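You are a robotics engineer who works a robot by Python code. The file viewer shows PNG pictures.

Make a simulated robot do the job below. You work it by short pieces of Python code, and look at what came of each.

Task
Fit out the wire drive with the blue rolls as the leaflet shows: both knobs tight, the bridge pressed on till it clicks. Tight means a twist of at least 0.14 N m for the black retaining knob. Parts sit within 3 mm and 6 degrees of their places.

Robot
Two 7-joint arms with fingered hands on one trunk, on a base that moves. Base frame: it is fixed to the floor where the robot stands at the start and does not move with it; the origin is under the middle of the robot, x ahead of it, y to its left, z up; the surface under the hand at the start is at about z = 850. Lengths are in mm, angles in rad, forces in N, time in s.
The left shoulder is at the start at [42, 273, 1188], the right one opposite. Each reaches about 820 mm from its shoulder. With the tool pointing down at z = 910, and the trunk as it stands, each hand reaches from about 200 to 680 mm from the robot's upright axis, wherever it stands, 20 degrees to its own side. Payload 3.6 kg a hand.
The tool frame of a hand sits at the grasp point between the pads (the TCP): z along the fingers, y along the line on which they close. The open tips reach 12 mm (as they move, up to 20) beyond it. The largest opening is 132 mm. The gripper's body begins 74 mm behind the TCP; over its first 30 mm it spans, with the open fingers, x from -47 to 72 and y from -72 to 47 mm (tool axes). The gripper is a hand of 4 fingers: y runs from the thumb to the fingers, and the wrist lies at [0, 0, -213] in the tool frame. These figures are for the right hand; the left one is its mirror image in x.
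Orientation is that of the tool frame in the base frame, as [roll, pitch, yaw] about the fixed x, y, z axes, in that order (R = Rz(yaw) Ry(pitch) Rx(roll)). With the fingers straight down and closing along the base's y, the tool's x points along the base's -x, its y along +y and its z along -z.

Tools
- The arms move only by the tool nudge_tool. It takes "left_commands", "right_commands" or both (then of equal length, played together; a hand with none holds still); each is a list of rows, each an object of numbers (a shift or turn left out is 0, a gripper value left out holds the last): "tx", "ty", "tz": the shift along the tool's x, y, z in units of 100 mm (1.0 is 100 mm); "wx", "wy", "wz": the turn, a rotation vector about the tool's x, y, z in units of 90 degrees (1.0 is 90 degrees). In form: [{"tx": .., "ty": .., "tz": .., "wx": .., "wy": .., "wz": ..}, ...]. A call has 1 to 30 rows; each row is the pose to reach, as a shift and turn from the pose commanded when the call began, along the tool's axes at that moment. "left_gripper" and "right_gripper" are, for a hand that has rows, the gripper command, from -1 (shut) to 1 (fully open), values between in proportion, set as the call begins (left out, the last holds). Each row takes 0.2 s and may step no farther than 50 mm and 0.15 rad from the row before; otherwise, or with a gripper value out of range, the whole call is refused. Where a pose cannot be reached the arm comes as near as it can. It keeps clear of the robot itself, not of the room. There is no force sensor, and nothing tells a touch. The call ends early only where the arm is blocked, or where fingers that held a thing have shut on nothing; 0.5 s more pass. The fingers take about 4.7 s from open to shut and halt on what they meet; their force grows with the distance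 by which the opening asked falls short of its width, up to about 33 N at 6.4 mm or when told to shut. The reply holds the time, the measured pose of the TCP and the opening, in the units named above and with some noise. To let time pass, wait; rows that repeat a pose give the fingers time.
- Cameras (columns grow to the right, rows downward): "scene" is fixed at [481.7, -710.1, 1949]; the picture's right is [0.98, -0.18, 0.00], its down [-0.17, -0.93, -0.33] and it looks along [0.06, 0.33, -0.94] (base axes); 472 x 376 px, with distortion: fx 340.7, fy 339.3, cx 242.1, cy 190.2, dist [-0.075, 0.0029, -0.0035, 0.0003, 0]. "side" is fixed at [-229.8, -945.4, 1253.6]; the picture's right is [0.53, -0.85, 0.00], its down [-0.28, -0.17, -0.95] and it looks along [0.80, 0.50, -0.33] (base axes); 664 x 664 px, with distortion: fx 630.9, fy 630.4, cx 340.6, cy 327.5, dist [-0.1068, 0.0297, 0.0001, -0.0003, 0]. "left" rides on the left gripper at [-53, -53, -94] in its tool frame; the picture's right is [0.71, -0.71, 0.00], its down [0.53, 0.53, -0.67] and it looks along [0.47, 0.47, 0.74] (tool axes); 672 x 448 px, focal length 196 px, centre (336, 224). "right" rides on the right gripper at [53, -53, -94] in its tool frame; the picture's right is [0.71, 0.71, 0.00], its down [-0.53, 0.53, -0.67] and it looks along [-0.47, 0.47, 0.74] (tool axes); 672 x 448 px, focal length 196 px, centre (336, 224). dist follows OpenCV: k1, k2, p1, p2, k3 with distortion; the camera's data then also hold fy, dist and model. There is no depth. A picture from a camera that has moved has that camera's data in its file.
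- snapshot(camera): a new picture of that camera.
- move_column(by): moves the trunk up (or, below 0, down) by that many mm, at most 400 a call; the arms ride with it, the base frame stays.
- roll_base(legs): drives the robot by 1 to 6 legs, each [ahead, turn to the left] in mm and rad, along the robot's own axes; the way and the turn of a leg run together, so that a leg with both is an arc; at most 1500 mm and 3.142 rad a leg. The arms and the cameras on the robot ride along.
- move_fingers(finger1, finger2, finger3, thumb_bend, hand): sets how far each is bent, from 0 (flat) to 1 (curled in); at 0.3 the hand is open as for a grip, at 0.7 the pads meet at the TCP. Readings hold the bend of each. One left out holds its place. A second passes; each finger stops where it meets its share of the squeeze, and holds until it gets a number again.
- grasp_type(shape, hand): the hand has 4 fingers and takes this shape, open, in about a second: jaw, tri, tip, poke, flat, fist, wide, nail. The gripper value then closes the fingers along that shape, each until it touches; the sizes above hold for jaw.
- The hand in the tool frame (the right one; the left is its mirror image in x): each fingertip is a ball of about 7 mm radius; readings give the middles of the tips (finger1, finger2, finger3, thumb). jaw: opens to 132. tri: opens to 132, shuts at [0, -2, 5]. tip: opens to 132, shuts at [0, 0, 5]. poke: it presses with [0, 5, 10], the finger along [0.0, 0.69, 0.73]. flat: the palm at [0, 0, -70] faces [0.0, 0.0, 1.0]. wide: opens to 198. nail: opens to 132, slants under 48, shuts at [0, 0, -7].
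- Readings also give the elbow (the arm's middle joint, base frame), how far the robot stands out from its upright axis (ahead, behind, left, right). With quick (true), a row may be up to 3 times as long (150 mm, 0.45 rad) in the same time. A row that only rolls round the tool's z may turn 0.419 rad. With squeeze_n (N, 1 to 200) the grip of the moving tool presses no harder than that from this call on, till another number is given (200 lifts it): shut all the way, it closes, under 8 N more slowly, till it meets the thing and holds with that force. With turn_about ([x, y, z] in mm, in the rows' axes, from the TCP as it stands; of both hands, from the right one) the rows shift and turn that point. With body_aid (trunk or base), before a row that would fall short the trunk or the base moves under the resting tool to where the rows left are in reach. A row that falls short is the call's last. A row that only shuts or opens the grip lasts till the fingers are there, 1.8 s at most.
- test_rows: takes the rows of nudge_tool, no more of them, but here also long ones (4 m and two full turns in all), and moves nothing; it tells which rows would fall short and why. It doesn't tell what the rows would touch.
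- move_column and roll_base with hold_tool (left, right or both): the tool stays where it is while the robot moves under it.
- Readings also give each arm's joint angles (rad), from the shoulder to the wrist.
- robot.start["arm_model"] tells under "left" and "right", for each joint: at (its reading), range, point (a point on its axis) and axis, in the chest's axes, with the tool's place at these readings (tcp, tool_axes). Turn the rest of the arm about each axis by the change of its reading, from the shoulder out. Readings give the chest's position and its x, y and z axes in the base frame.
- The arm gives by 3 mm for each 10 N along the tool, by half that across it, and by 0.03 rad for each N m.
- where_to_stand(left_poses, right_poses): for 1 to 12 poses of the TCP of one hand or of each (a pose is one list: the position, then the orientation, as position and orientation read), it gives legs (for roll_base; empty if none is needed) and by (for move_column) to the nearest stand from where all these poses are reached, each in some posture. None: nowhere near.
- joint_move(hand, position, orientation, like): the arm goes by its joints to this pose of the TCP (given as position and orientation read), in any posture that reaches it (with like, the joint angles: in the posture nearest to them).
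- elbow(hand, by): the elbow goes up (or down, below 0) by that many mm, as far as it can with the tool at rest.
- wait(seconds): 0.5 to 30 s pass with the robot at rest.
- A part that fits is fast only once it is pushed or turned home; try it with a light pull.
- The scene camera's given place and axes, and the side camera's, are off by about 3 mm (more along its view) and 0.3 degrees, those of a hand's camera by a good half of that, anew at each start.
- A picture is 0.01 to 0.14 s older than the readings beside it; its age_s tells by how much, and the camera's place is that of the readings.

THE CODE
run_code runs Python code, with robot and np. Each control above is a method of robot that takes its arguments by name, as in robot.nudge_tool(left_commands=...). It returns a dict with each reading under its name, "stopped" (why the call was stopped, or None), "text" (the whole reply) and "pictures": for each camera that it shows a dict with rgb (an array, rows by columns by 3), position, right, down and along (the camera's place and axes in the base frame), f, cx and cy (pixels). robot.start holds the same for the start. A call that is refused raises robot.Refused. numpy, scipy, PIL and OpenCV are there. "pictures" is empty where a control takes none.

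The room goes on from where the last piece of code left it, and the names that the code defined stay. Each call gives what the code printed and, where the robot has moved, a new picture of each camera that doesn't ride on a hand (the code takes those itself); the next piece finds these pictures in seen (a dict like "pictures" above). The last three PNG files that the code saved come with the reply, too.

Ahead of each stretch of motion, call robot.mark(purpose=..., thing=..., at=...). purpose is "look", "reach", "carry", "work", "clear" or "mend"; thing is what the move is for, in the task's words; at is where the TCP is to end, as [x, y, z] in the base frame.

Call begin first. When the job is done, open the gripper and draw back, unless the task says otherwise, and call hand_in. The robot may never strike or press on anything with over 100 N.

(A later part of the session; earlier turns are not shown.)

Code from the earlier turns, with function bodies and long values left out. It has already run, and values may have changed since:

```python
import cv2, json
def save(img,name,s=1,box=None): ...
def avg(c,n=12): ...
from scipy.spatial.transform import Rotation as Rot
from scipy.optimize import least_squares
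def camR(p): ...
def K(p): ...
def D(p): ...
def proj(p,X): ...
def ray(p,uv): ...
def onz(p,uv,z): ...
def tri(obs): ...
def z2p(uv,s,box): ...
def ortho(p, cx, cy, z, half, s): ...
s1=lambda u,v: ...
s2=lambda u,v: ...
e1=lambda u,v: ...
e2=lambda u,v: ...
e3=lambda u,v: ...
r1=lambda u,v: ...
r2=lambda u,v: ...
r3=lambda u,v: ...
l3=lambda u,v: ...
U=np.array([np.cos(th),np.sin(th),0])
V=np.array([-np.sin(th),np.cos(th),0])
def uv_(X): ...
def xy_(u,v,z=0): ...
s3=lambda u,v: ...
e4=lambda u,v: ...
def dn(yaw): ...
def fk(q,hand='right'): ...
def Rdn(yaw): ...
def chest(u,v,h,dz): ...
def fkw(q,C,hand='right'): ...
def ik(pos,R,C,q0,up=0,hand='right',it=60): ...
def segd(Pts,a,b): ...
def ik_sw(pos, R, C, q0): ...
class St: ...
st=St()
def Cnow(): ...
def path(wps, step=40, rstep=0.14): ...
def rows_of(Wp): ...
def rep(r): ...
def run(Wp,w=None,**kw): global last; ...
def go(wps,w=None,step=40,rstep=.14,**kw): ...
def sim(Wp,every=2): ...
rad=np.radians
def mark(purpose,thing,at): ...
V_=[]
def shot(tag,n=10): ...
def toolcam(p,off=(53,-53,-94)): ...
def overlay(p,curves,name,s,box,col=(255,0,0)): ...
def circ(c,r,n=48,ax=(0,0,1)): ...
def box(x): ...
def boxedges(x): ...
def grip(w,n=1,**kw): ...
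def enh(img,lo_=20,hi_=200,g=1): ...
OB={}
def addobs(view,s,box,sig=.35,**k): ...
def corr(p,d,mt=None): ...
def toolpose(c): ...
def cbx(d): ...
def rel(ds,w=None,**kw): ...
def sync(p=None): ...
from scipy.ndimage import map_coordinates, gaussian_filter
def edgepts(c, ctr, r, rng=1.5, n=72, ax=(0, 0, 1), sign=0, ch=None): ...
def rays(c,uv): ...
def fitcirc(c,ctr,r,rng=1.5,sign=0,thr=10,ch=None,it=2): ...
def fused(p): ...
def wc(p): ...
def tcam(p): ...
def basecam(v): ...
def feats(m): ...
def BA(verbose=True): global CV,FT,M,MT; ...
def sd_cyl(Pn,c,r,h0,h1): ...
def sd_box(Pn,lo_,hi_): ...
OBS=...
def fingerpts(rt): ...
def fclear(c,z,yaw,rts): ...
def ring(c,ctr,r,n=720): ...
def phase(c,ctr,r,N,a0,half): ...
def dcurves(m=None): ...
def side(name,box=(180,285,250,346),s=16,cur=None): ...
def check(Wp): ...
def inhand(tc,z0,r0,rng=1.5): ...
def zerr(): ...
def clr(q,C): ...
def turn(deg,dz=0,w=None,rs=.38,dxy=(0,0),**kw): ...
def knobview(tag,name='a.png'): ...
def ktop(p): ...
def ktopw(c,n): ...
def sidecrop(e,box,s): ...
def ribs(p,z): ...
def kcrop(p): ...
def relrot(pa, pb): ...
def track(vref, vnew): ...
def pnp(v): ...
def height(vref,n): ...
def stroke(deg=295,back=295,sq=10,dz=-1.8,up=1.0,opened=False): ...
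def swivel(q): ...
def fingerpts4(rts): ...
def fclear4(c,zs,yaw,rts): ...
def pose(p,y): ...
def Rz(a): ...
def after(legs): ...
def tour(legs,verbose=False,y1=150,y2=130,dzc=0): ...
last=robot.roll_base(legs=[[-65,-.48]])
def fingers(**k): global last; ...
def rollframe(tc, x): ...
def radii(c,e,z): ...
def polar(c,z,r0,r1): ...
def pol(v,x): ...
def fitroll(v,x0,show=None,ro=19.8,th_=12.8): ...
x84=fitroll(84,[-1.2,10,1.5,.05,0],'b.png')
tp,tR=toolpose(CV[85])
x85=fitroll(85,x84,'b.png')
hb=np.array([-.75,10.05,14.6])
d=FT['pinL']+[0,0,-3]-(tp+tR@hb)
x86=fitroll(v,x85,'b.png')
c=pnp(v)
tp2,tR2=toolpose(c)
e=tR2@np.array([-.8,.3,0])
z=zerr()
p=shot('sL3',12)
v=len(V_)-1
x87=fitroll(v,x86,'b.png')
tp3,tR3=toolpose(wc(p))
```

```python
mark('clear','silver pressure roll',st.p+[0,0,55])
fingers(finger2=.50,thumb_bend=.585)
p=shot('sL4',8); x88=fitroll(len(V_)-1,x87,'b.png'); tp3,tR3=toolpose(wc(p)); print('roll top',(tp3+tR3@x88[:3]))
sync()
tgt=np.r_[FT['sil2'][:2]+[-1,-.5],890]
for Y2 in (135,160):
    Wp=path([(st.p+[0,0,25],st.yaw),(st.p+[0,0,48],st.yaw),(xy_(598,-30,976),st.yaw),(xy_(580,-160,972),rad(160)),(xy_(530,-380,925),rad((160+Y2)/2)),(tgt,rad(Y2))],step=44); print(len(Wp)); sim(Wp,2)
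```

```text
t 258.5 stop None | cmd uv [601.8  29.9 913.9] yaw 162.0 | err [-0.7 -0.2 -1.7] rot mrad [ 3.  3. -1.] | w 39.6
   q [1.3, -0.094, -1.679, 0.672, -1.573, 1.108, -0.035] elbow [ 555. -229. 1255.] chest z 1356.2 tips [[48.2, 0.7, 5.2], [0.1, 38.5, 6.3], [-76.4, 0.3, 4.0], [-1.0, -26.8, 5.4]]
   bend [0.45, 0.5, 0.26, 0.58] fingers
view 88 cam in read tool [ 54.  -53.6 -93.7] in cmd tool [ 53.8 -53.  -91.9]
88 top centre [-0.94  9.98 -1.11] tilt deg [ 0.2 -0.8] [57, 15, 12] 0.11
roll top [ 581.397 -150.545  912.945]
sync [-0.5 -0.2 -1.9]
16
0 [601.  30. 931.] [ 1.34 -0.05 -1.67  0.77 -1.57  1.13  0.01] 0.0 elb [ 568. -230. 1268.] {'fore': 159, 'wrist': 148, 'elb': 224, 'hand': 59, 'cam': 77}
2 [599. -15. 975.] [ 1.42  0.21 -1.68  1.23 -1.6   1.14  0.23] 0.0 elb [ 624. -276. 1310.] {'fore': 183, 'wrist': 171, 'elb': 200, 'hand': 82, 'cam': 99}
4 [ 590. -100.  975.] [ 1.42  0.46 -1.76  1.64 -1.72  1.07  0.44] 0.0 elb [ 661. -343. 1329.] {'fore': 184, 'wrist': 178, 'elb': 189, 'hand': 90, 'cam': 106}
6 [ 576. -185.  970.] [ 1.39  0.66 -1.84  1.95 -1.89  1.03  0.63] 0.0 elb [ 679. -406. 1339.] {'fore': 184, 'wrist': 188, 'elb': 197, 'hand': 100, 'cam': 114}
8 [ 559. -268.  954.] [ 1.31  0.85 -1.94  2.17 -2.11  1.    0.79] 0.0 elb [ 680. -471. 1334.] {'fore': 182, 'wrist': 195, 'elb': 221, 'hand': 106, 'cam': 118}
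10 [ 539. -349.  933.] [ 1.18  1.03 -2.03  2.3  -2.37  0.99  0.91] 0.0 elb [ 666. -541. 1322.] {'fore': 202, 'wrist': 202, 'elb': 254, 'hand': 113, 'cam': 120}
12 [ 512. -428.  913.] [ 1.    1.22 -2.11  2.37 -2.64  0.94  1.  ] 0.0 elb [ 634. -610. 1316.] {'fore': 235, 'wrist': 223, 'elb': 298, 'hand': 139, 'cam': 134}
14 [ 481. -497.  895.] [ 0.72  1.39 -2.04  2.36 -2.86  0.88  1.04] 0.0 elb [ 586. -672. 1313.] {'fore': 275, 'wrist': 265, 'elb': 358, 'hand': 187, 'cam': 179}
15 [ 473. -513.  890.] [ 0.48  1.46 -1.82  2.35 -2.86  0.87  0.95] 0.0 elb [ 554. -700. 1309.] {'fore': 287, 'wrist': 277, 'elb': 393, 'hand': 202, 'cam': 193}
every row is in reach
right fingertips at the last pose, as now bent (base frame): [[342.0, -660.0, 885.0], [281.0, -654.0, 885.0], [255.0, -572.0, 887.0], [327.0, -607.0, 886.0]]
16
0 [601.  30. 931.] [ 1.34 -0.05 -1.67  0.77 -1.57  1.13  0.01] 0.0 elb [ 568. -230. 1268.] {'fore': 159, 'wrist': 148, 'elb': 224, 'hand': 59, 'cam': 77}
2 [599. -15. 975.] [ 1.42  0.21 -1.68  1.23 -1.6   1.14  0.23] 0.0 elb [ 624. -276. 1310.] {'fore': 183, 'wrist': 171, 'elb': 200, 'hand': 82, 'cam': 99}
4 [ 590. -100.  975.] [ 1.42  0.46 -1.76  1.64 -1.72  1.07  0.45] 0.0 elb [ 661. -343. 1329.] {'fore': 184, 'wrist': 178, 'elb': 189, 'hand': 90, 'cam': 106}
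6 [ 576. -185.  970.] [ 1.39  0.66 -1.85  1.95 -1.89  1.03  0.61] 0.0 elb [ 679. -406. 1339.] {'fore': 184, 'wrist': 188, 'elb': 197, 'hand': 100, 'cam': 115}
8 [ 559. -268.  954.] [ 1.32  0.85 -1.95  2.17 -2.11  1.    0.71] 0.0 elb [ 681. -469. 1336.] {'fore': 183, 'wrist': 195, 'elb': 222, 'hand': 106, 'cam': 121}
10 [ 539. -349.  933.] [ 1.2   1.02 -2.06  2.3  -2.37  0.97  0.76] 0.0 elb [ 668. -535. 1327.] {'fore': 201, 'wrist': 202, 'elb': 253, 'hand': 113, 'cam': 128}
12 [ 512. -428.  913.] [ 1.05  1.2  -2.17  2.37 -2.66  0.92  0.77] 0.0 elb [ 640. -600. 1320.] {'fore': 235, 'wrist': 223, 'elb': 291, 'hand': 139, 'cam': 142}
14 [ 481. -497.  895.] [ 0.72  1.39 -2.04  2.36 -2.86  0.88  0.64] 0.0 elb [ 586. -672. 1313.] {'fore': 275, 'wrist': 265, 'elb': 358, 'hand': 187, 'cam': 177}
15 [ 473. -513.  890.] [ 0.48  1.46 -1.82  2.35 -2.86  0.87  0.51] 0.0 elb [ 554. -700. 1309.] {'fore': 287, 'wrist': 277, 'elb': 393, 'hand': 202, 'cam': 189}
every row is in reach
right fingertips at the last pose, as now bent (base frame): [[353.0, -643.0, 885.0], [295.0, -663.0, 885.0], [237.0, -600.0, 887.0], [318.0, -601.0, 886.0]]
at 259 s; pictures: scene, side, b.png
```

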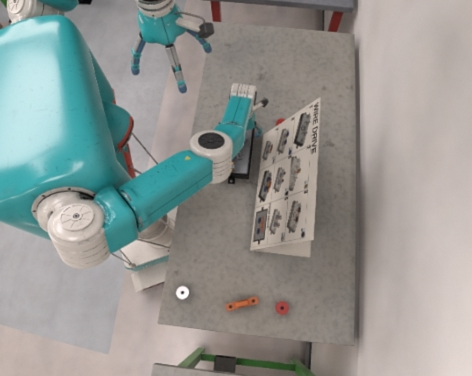

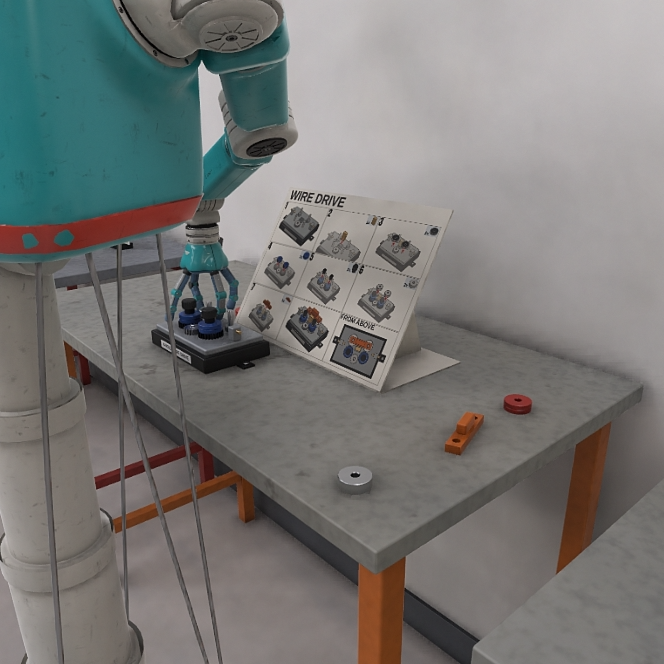

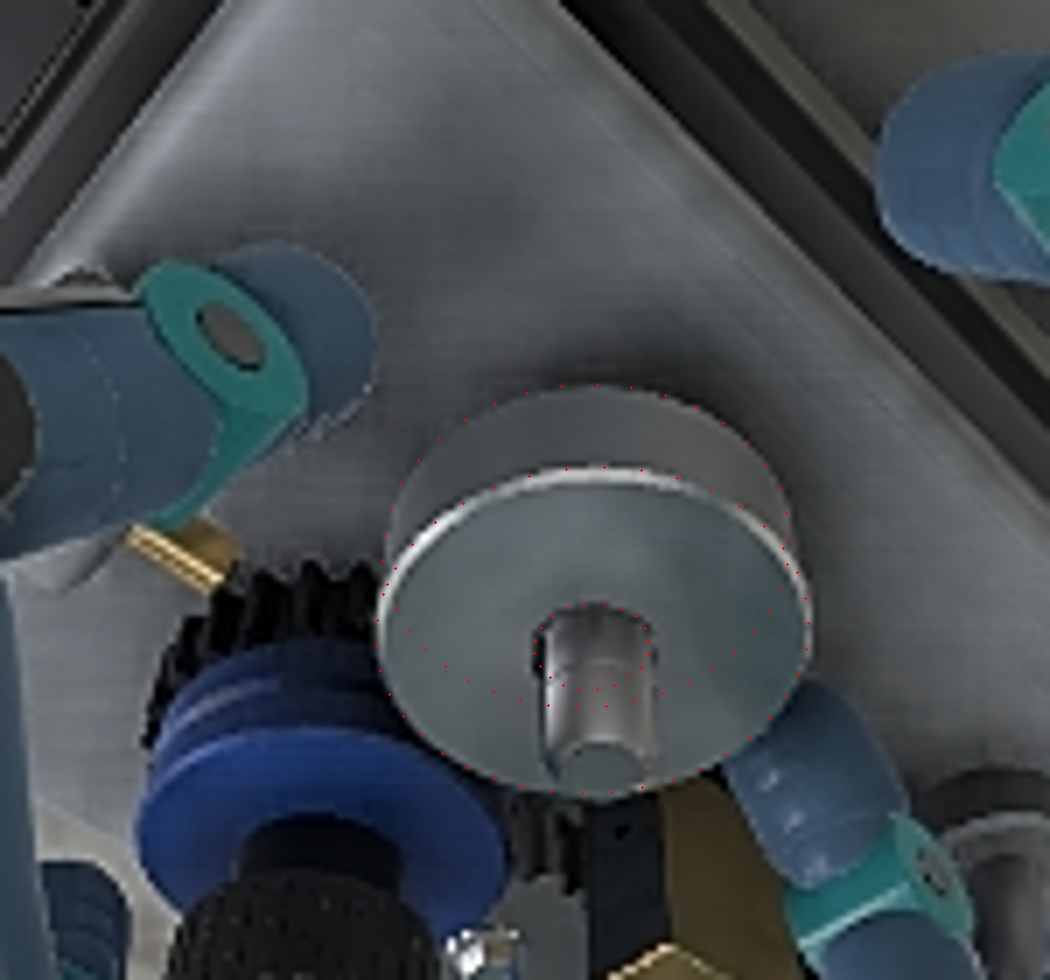

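```python
Y2=163
rel([(0,0,5),(0,0,19),(0,0,38),(0,0,50)])
mark('reach','silver pressure roll',np.r_[FT['sil2'][:2],866])
tgt=np.r_[FT['sil2'][:2]+[-1,-.5],888]-Rdn(rad(Y2))@[0,4,0]
Wp=path([(xy_(598,-30,973),st.yaw),(xy_(580,-160,970),rad(162)),(xy_(530,-380,920),rad(163)),(tgt,rad(Y2))],step=42)
if check(Wp):
    run(Wp)
    p=shot('s2a',12); c=wc(p); print(toolpose(c)[0])
    h=fitcirc(c,FT['sil2'],5.4,3,sign=1); print(h); o=fitcirc(c,h[0],19.5,1.5); print(o)
    overlay(c,[circ(h[0],h[1],20),circ(o[0],o[1],40),circ(np.r_[o[0][:2],852],20,40)],'a.png',8,(270,110,400,240))
```

```text
t 259.8 stop None | cmd uv [601.3  29.6 962. ] yaw 162.0 | err [ 1.2 -0.2 -0.5] rot mrad [ 5.  3. -1.] | w 39.6
   q [1.401, 0.019, -1.651, 0.895, -1.557, 1.162, 0.077] elbow [ 587. -240. 1290.] chest z 1356.2 tips [[48.2, 0.7, 5.2], [-0.2, 40.6, 4.9], [-76.4, 0.3, 4.0], [-1.0, -26.8, 5.4]]
min leaflet clearance 77 ik err 0.0 elbow max u 681 margin [1.55 0.5  0.35 0.16 0.   0.86 2.27] every row is in reach
t 263.5 stop None | cmd uv [ 473.  -509.5  888. ] yaw 163.0 | err [ 1.4 -0.7  0.7] rot mrad [-2.  0.  1.] | w 39.6
   q [0.504, 1.445, -1.836, 2.361, -2.861, 0.888, 0.476] elbow [ 561. -698. 1306.] chest z 1354.3 tips [[48.2, 0.7, 5.2], [-0.2, 40.6, 4.9], [-76.4, 0.3, 4.0], [-1.0, -26.8, 5.4]]
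view 89 cam in read tool [ 52.4 -53.4 -94.9] in cmd tool [ 53.9 -53.3 -95.5]
[ 310.794 -622.843  888.968]
(array([ 308.804, -626.553,  864.53 ]), np.float64(5.36), 71, 0.13)
(array([ 308.932, -626.549,  864.53 ]), np.float64(19.75), 68, 0.1)
at 264 s; pictures: scene, side, a.png
```

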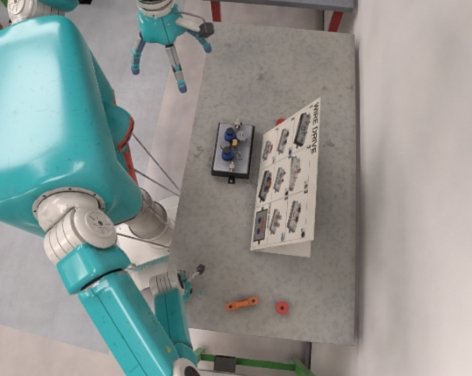

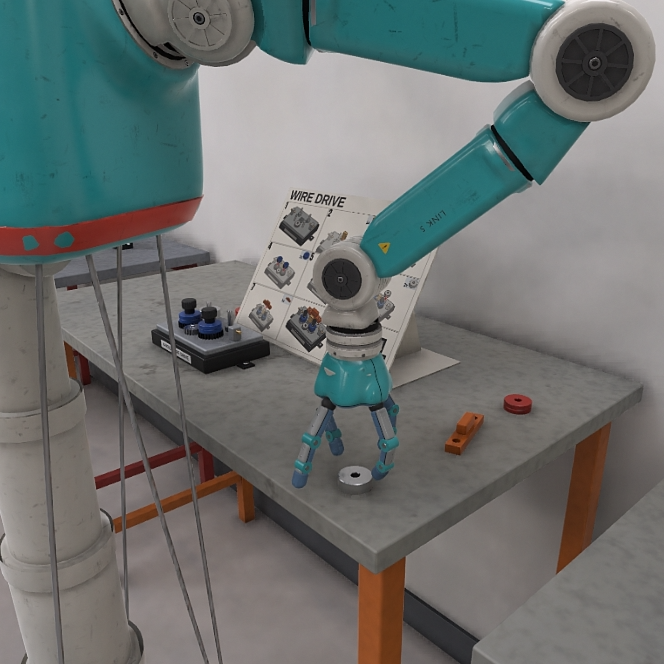

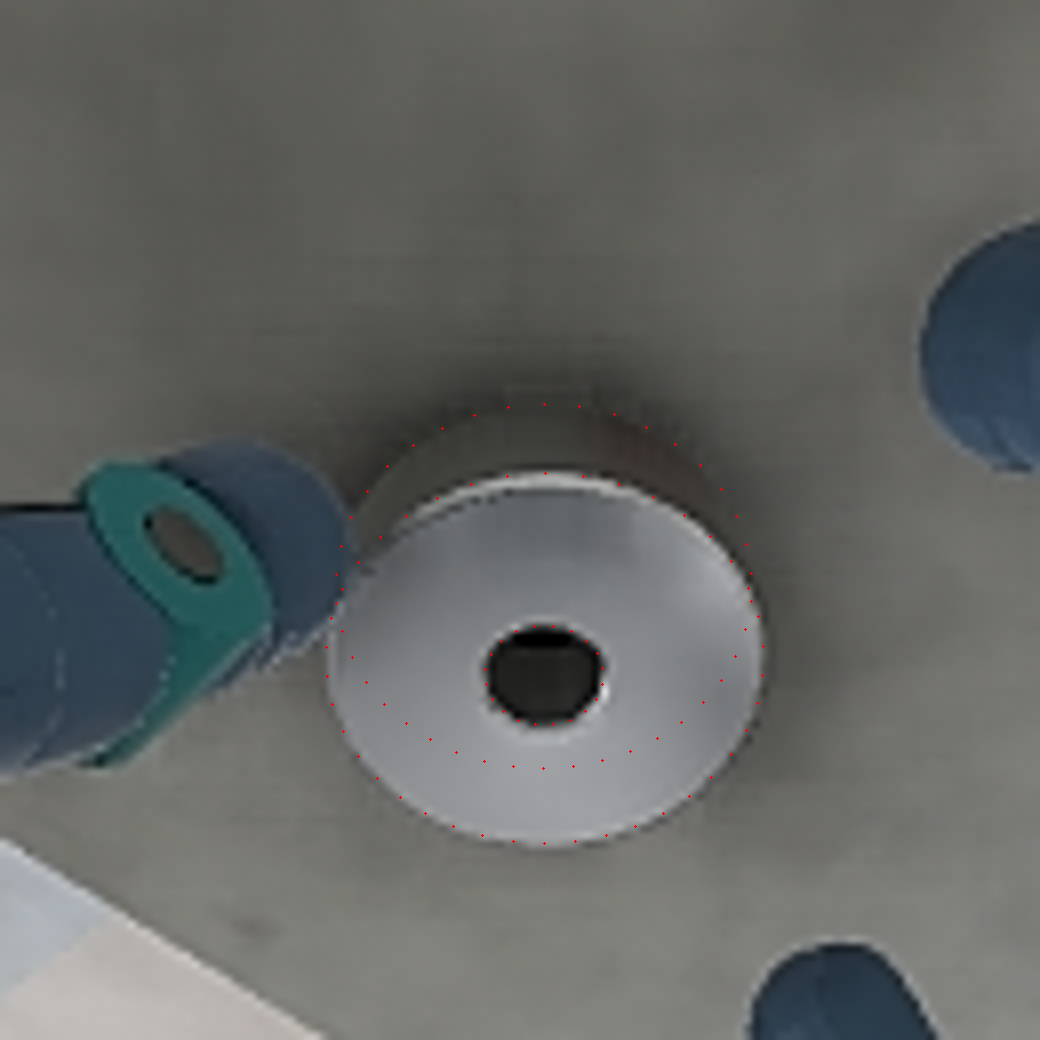

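```python
tp,tR=toolpose(c); st.p=tp.copy(); g=np.r_[(h[0][:2]+o[0][:2])/2,866.0]-st.R@np.array([-.4,5.5,0]); d=g-st.p; print(d)
ds=[d*[.6,.6,.3],d*[1,1,.7],d*[1,1,.93],d]
if check(np.array([np.r_[st.p+k,st.yaw] for k in ds])):
    rel(ds)
    p=shot('s2b',12); x=fitroll(len(V_)-1,[-.8,5.8,2,0,0],'a.png'); print(toolpose(wc(p))[0])
```

```text
[  0.065   1.434 -22.968]
min leaflet clearance 176 ik err 0.0 elbow max u 559 margin [1.58 1.14 0.74 0.18 0.   1.12 2.53] every row is in reach
t 264.6 stop None | cmd uv [ 473.7 -508.4  866. ] yaw 163.0 | err [-2.2 -0.2 -1. ] rot mrad [-1.  2. -1.] | w 39.6
   q [0.415, 1.388, -1.752, 2.285, -2.857, 0.881, 0.449] elbow [ 551. -698. 1287.] chest z 1356.1 tips [[48.2, 0.7, 5.2], [-0.2, 40.6, 4.9], [-76.4, 0.3, 4.0], [-1.0, -26.8, 5.4]]
view 90 cam in read tool [ 53.4 -53.3 -95.9] in cmd tool [ 51.6 -52.6 -94.7]
90 top centre [-0.18  6.32  4.02] tilt deg [-0.8 -1. ] [106, 36, 18] 0.12
[ 308.692 -621.567  865.743]
at 265 s; pictures: scene, side, a.png
```

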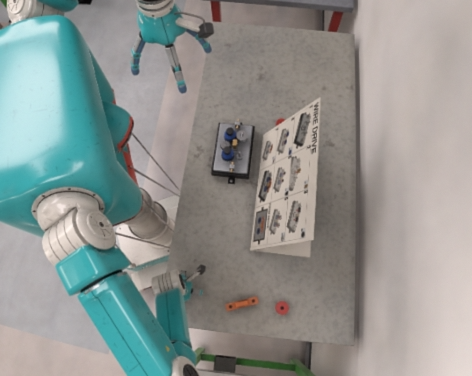

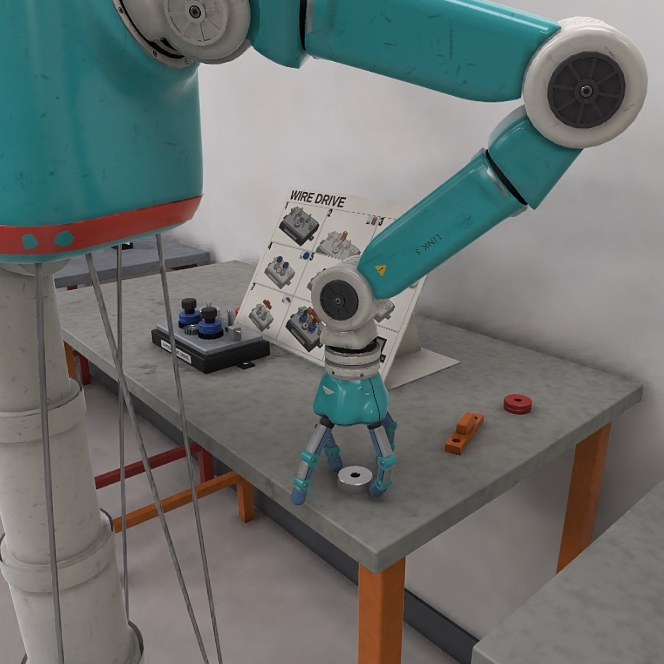

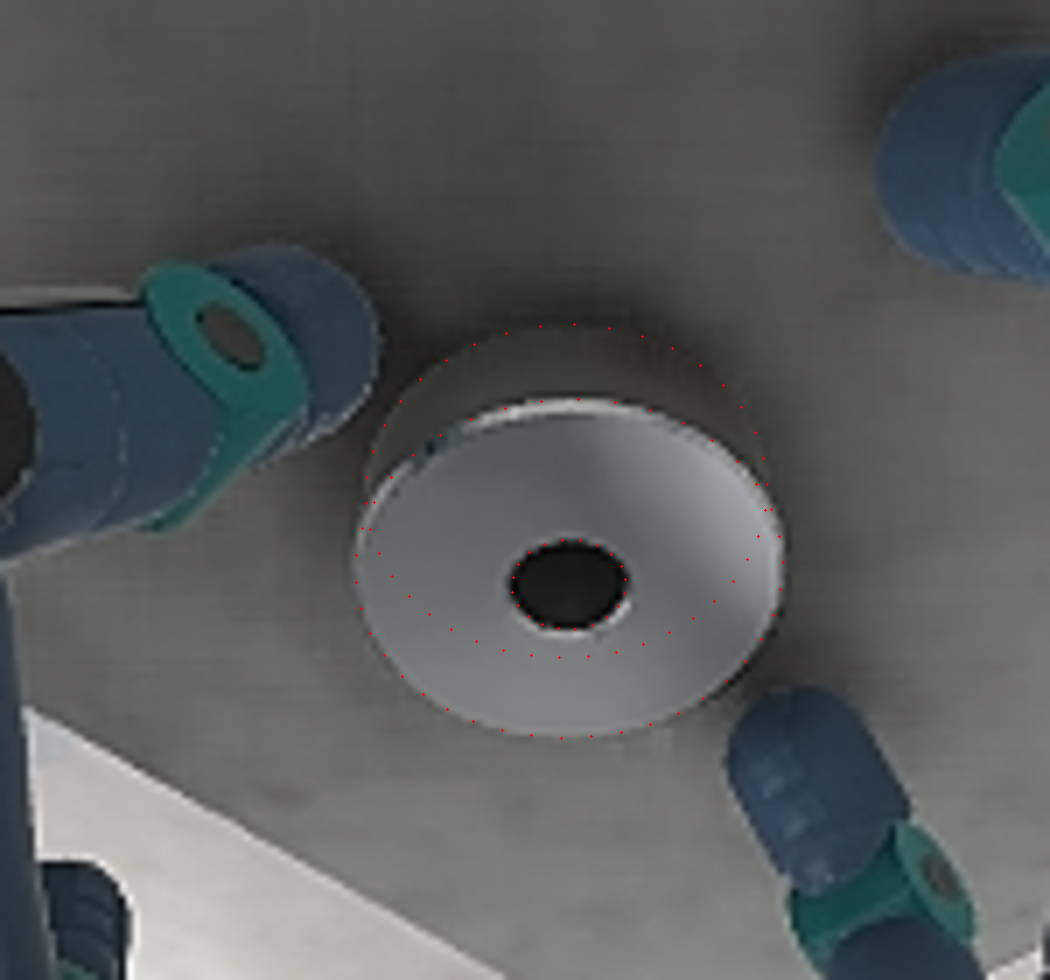

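```python
def planemove(va,vb,z=852,ctr=None,keep=None,ca=None):
    # pose of view vb from the table's texture, given view va
    a=ca or wc(V_[va]); b=wc(V_[vb]); ctr=toolpose(b)[0]+st.R@np.array([45,-45,0]) if ctr is None else ctr
    g=np.arange(-95,95,1.2); X,Y=np.meshgrid(g+ctr[0],g+ctr[1]); P=np.c_[X.ravel(),Y.ravel(),np.full(X.size,z)]
    def prep(c):
        im=c['rgb'].astype(float); gr=np.log(im.mean(2)+5); bad=(im.max(2)-im.min(2)>16)|(np.abs(gaussian_filter(gr,.8)-gaussian_filter(gr,4))>.09)
        bad=cv2.dilate(bad.astype(np.uint8),np.ones((15,15),np.uint8))>0; bad[:6]=1;bad[:,:6]=1;bad[:,-6:]=1;bad[160:,170:500]=1
        return gaussian_filter(gr,1.2)-gaussian_filter(gr,5),bad
    (A,ba),(B,bb)=prep(a),prep(b); S=lambda I,uv,o=1:map_coordinates(I,[uv[:,1],uv[:,0]],order=o,mode='nearest')
    ua,ub=proj(a,P),proj(b,P); q=P@np.array([U,V]).T; k=(S(ba*1.,ua,0)==0)&(S(bb*1.,ub,0)==0)&(q[:,0]>415)&(q[:,1]>-610); P=P[k]; ra=S(A,ua[k])
    s=least_squares(lambda x:np.r_[(S(B,proj(corr(b,x),P))-ra)/.01,x[3:]/.5],np.zeros(6),loss='soft_l1',diff_step=None,x_scale=1)
    return corr(b,s.x),s.x,len(P)
cb,xx,n=planemove(89,90); print(xx,n); tp,tR=toolpose(cb); print(tp,'roll in tool',tR.T@(h[0]-tp))
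print(fitcirc(cb,h[0],5.3,2,sign=1)); fitroll(89,[-.8,4,24.5,0,0]); fitroll(80,[-.8,1,24.5,0,0])
```

```text
[ 1.26   0.41   1.792 -0.094 -0.037 -0.296] 8048
[ 309.959 -621.168  867.534] roll in tool [0.485 5.483 3.009]
(array([ 308.551, -626.697,  864.53 ]), np.float64(5.38), 72, 0.1)
89 top centre [-1.1   4.45 25.38] tilt deg [-0.5 -0.6] [105, 36, 14] 0.1
80 top centre [-1.3   2.56 26.87] tilt deg [-0.9 -1.1] [106, 36, 15] 0.14
at 265 s; pictures: none, as the robot has not moved
```

```python
st.p=tp.copy(); rel([st.R@np.array([.9,0,1.6])])
fingers(finger2=.62,thumb_bend=.64)
p=shot('s2c',12); x=fitroll(len(V_)-1,[-.8,7.5,2,0,0],'a.png'); print(toolpose(wc(p))[0])
```

```text
t 265.1 stop None | cmd uv [ 473.6 -508.4  865.9] yaw 163.0 | err [-1.  -0.6 -1.5] rot mrad [-1.  2. -1.] | w 39.6
   q [0.415, 1.382, -1.752, 2.278, -2.857, 0.88, 0.447] elbow [ 553. -698. 1283.] chest z 1356.1 tips [[48.2, 0.7, 5.2], [-0.2, 40.6, 4.9], [-76.4, 0.3, 4.0], [-1.0, -26.8, 5.4]]
t 266.4 stop None | cmd uv [ 473.6 -508.4  865.9] yaw 163.0 | err [-1.2 -0.8 -1.2] rot mrad [-2.  3.  1.] | w 35.1
   q [0.415, 1.384, -1.752, 2.279, -2.855, 0.881, 0.447] elbow [ 552. -697. 1287.] chest z 1356.1 tips [[48.2, 0.7, 5.2], [0.7, 33.1, 6.6], [-76.4, 0.3, 4.0], [0.1, -16.2, 7.1]]
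   bend [0.45, 0.54, 0.26, 0.65] fingers
view 91 cam in read tool [ 53.7 -53.9 -95.4] in cmd tool [ 53.  -53.1 -94. ]
91 top centre [-0.59  8.51  2.18] tilt deg [-0.4 -0.9] [106, 36, 20] 0.14
[ 309.888 -621.964  865.216]
at 266 s; pictures: scene, side, a.png
```

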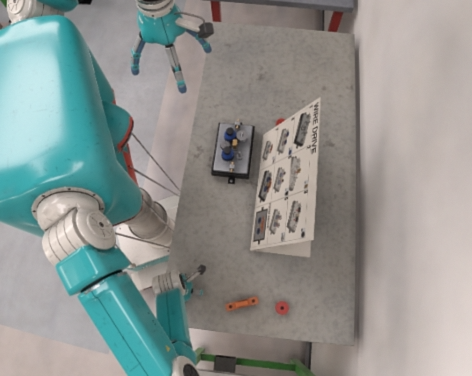

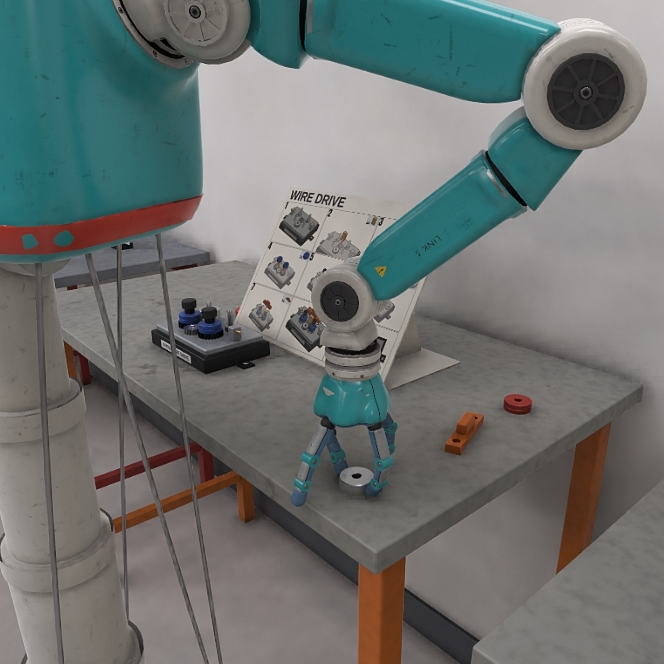

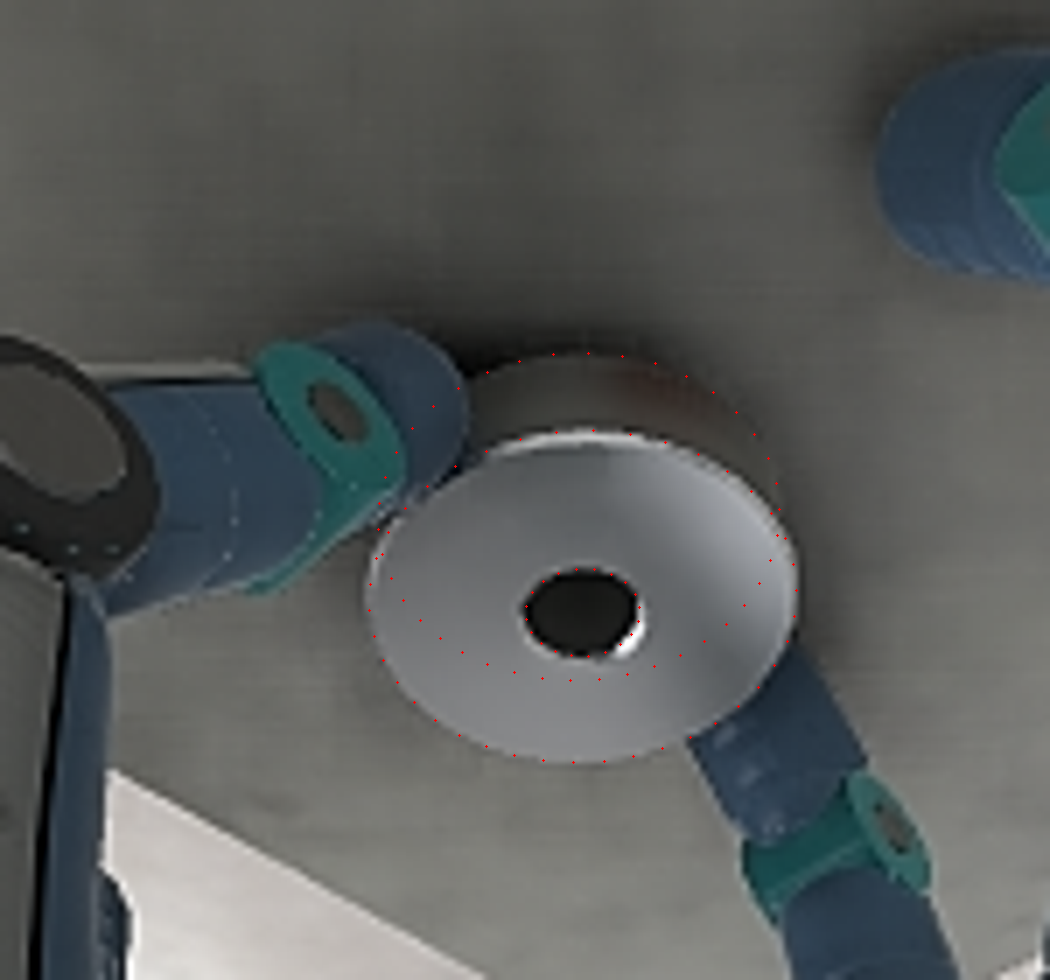

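```python
OBS['silL']=('c',(20.6,35.9),20,9,23)
for y in (160,163,166,169):
    off=Rdn(rad(y)-M['psi'])@[-.5,8.5,0]; print(y,fclear4((20.6-off[0],-35.9-off[1]),np.arange(23,60,3),rad(y),(48,39,76,24)))
mark('carry','silver pressure roll',np.r_[FT['pinR'][:2],915])
rel([(0,0,3),(0,0,11),(1,1,21),(2,3,28)])
p=shot('s2d',8); x=fitroll(len(V_)-1,x)
Y=164; tgt=FT['pinR']-Rdn(rad(Y))@np.r_[x[:2],0]; tgt[2]=958
Wp=path([(xy_(525,-380,925),rad(163)),(xy_(575,-200,966),rad(163.5)),(xy_(596,-85,968),rad(164)),(tgt,rad(Y))],step=40)
if abs(x[2]-2.5)<2.5 and np.abs(x[3:]).max()<.1 and last['right_width']>32 and check(Wp):
    run(Wp)
    p=shot('sR1',12); xR=fitroll(len(V_)-1,x,'b.png'); c=wc(p); print(toolpose(c)[0])
    overlay(c,dcurves(),'a.png',5,(200,20,480,280))
```

```text
160 [(31.5, 'colR'), (2.3, 'blkR'), (0.2, 'knobR'), (8.1, 'silL')]
163 [(31.5, 'colR'), (4.4, 'blkR'), (-0.8, 'knobR'), (7.5, 'brass')]
166 [(31.5, 'colR'), (6.4, 'blkR'), (-1.5, 'knobR'), (5.4, 'brass')]
169 [(31.5, 'colR'), (8.4, 'blkR'), (-1.9, 'knobR'), (3.2, 'brass')]
t 267.6 stop None | cmd uv [ 474.7 -504.9  893.9] yaw 163.0 | err [-0.   0.6 -0.4] rot mrad [-2.  0.  1.] | w 35.1
   q [0.44, 1.447, -1.74, 2.375, -2.822, 0.92, 0.429] elbow [ 551. -699. 1303.] chest z 1356.1 tips [[48.2, 0.7, 5.2], [0.7, 33.1, 6.6], [-76.4, 0.3, 4.0], [-0.4, -16.3, 4.8]]
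view 92 cam in read tool [ 53.6 -54.  -93.6] in cmd tool [ 53.4 -54.8 -93.1]
92 top centre [-0.56  8.42  1.5 ] tilt deg [ 1.8 -0.5] [73, 36, 20] 0.14
min leaflet clearance 73 ik err 0.0 elbow max u 660 margin [1.63 0.67 0.84 0.12 0.09 0.63 2.56] every row is in reach
t 270.9 stop None | cmd uv [600.5 -44.  958. ] yaw 164.0 | err [-0.3 -0.5 -3.9] rot mrad [ 1.  5. -1.] | w 35.1
   q [1.152, 0.272, -1.389, 1.33, -1.939, 1.356, 0.18] elbow [ 626. -326. 1242.] chest z 1355.7 tips [[48.2, 0.7, 5.2], [0.7, 33.1, 6.6], [-76.4, 0.3, 4.0], [-0.4, -16.3, 4.8]]
view 93 cam in read tool [ 53.  -52.1 -93.9] in cmd tool [ 53.4 -51.5 -89.7]
93 top centre [-0.47  8.24  1.39] tilt deg [ 2.1 -0.1] [79, 36, 21] 0.15
[ 563.078 -212.883  953.841]
at 271 s; pictures: scene, side, b.png, a.png
```

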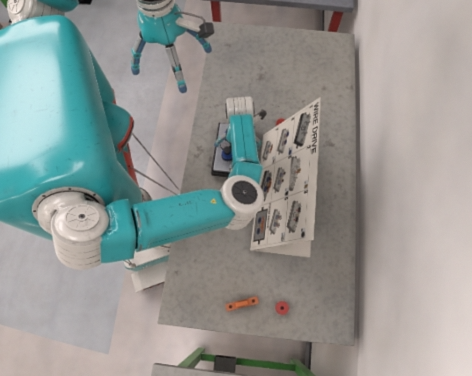

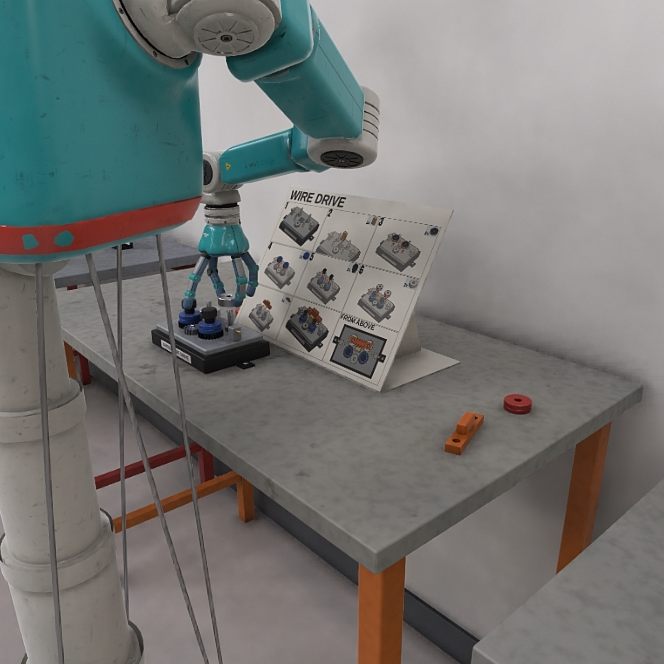

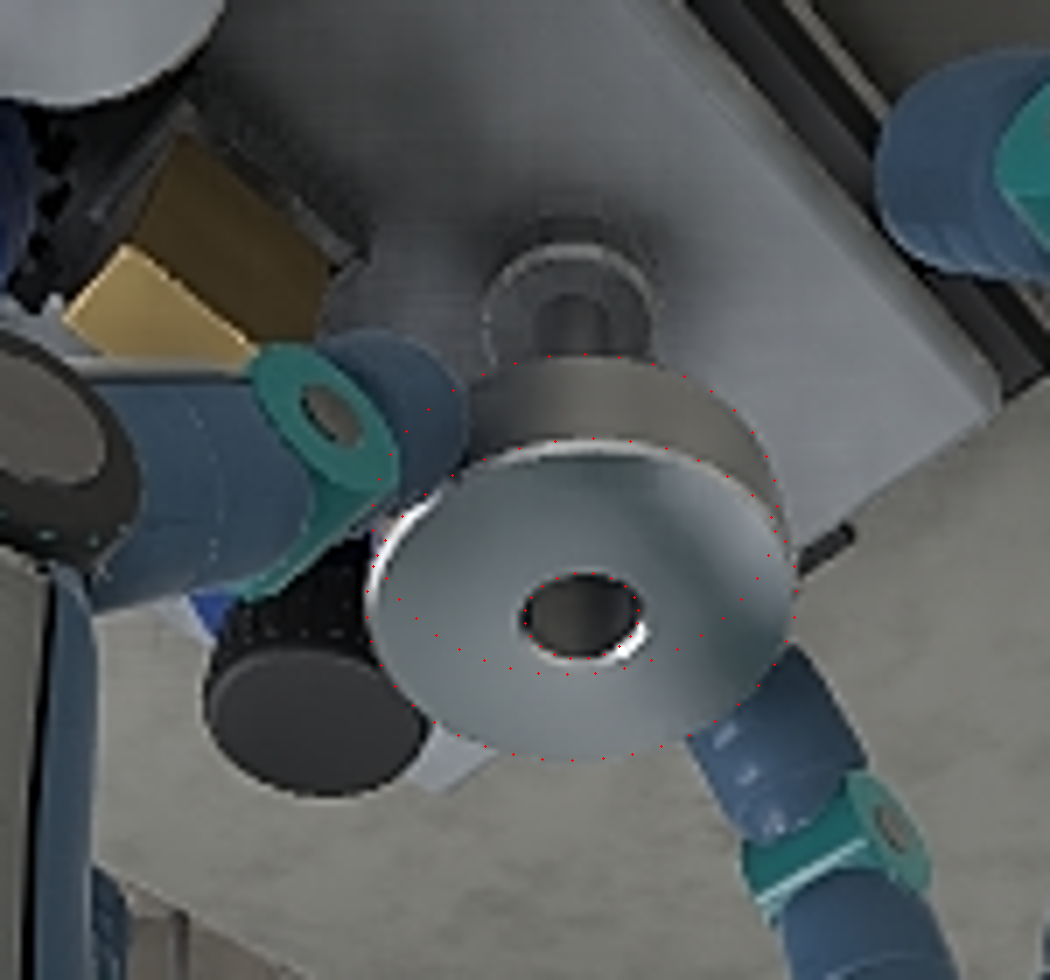

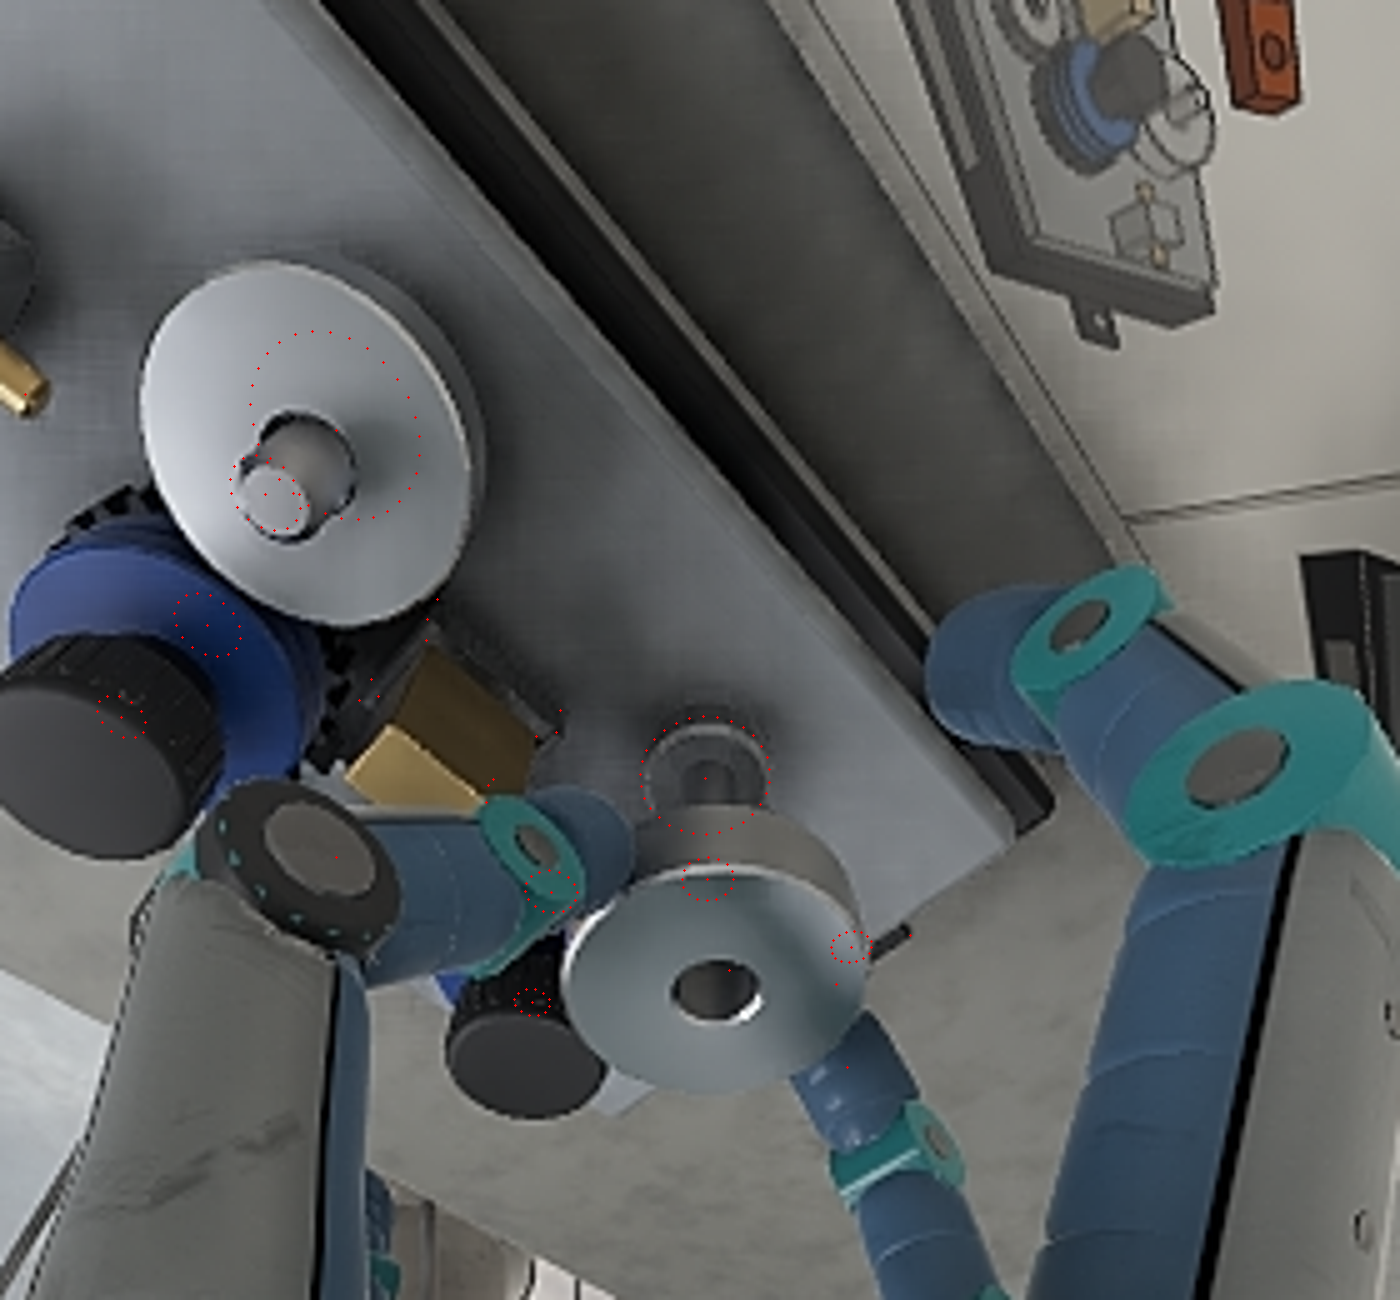

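```python
overlay(dict(c,rgb=enh(c['rgb'],0,220,.8)),dcurves(),'a.png',5,(40,0,320,200))
```

```text
at 271 s; pictures: a.png
```

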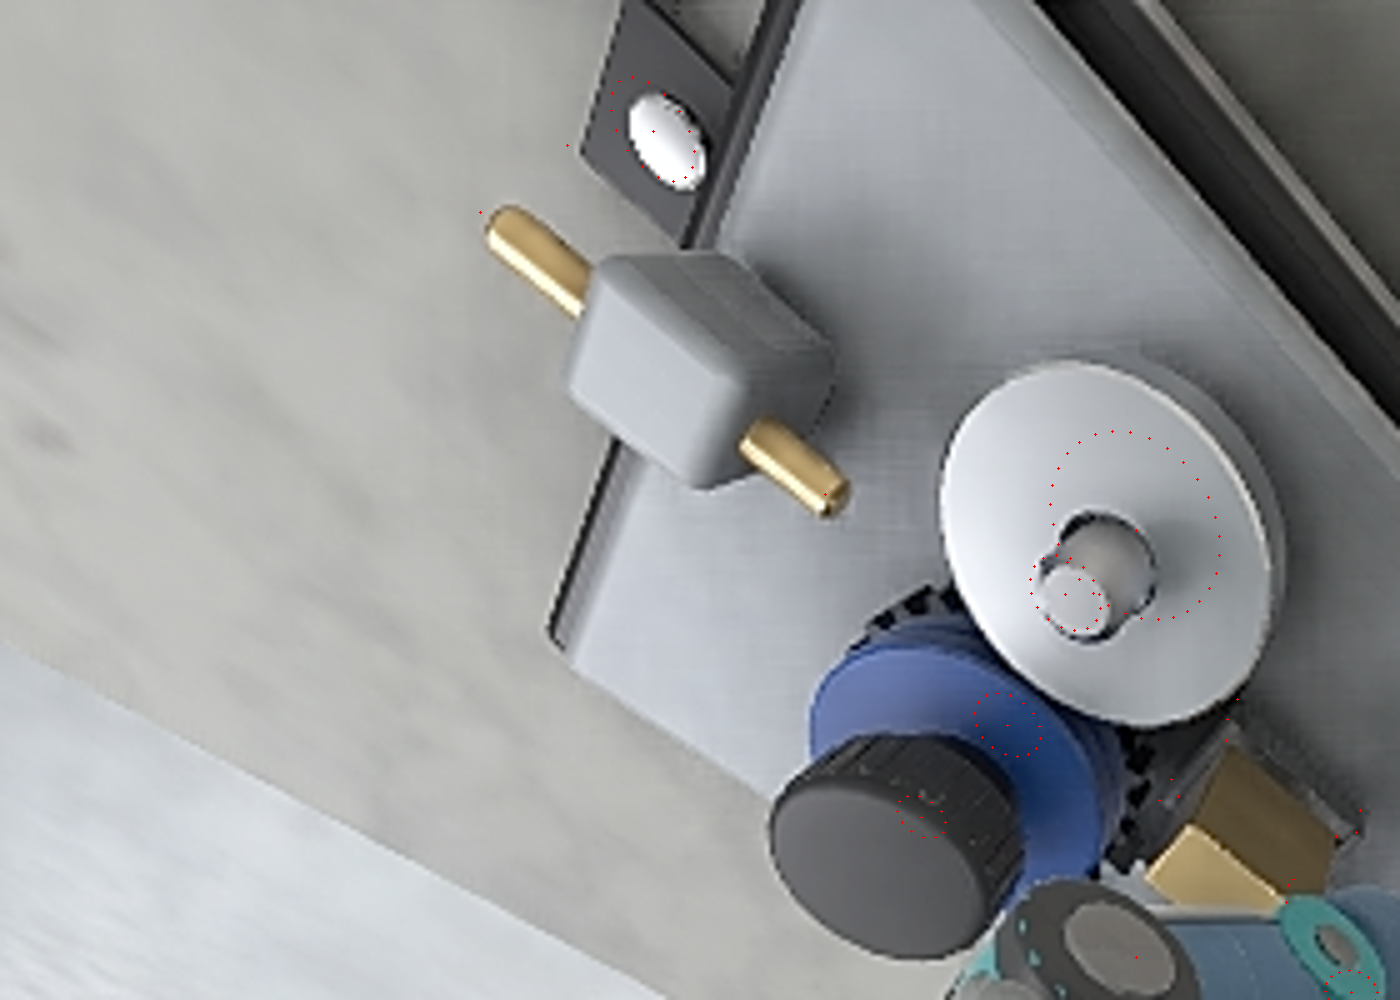

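```python
addobs(93,5,(40,0,320,200),boltL=(667,142),lugNL=(581,154),noL=(499,222),niL=(834,501),pinL=(1075,601))
addobs(93,5,(200,20,480,280),colR=(707,781),lugFR=(911,932))
BA(False); tp,tR=toolpose(CV[93]); print(tp,Rot.from_matrix(tR@st.R.T).as_rotvec()*1000)
print('pin in tool',tR.T@(FT['pinR']-tp)); print({k:(proj(CV[93],FT[k])[0]-OB[93][k][0]).round(1) for k in OB[93]})
print(fitcirc(CV[93],np.r_[FT['pinL'][:2],913.3],19.6,1.5),FT['pinL'])
```

```text
[ 563.503 -212.136  954.702] [ 1.215  5.434 -0.208]
pin in tool [-0.356  8.033 26.178]
{'boltL': array([-0.2, -0.3]), 'lugNL': array([-0.1,  0.2]), 'noL': array([-0.3,  0.3]), 'niL': array([ 0.4, -0. ]), 'pinL': array([-0.1, -0.2]), 'colR': array([ 0.1, -0.2]), 'lugFR': array([0. , 0.6])}
(array([ 581.336, -150.682,  913.3  ]), np.float64(19.83), 72, 0.11) [ 581.414 -150.912  928.53 ]
at 271 s; pictures: none, as the robot has not moved
```

```python
hb=np.array([-.45,7.9,14.3]); st.p=tp.copy(); d=FT['pinR']+[0,0,-5]-(tp+tR@hb); print(d)
rel([d*[1,1,.25],d*[1,1,.55],d*[1,1,.8],d])
p=shot('sR2',8); v=len(V_)-1; x=fitroll(v,xR,'b.png'); track(93,v); c=pnp(v); del OB[v]; tp2,tR2=toolpose(c); pt=tR2.T@(FT['pinR']-tp2); print(tp2-st.p,'pin in tool',pt)
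if x[2]+12.8-pt[2]>3 and np.abs(x[3:]).max()<.09:
    st.p=tp2.copy(); e=tR2@np.r_[(pt[:2]-[-.45,8.1])*.7,0]; e[2]=0; dz=914.6-tp2[2]
    rel([e+[0,0,dz*k] for k in (.1,.3,.52,.72,.87,.96,1)])
    p=shot('sR3',12); v=len(V_)-1; x=fitroll(v,x,'b.png'); tp3,tR3=toolpose(wc(p)); print(tp3,tp3-st.p,'pin in tool',tR3.T@(FT['pinR']-tp3),'roll top',(tp3+tR3@x[:3]))
side('c.png',(165,265,265,350),12)
```

```text
[ -0.011  -0.139 -16.878]
t 272.8 stop None | cmd uv [600.5 -44.5 937.8] yaw 164.0 | err [0.1 1.1 2.2] rot mrad [ 1.  3. -1.] | w 35.1
   q [1.134, 0.253, -1.405, 1.295, -1.955, 1.33, 0.168] elbow [ 620. -322. 1236.] chest z 1355.7 tips [[48.2, 0.7, 5.2], [0.7, 33.1, 6.6], [-76.4, 0.3, 4.0], [-0.4, -16.3, 4.8]]
view 94 cam in read tool [ 52.4 -53.3 -94.5] in cmd tool [ 52.5 -54.2 -96.6]
94 top centre [-0.56  8.52  1.55] tilt deg [1.7 0.3] [82, 36, 20] 0.11
[-0.694  1.005  2.112] pin in tool [ 0.476  8.673 11.409]
at 273 s; pictures: scene, side, b.png, c.png
```

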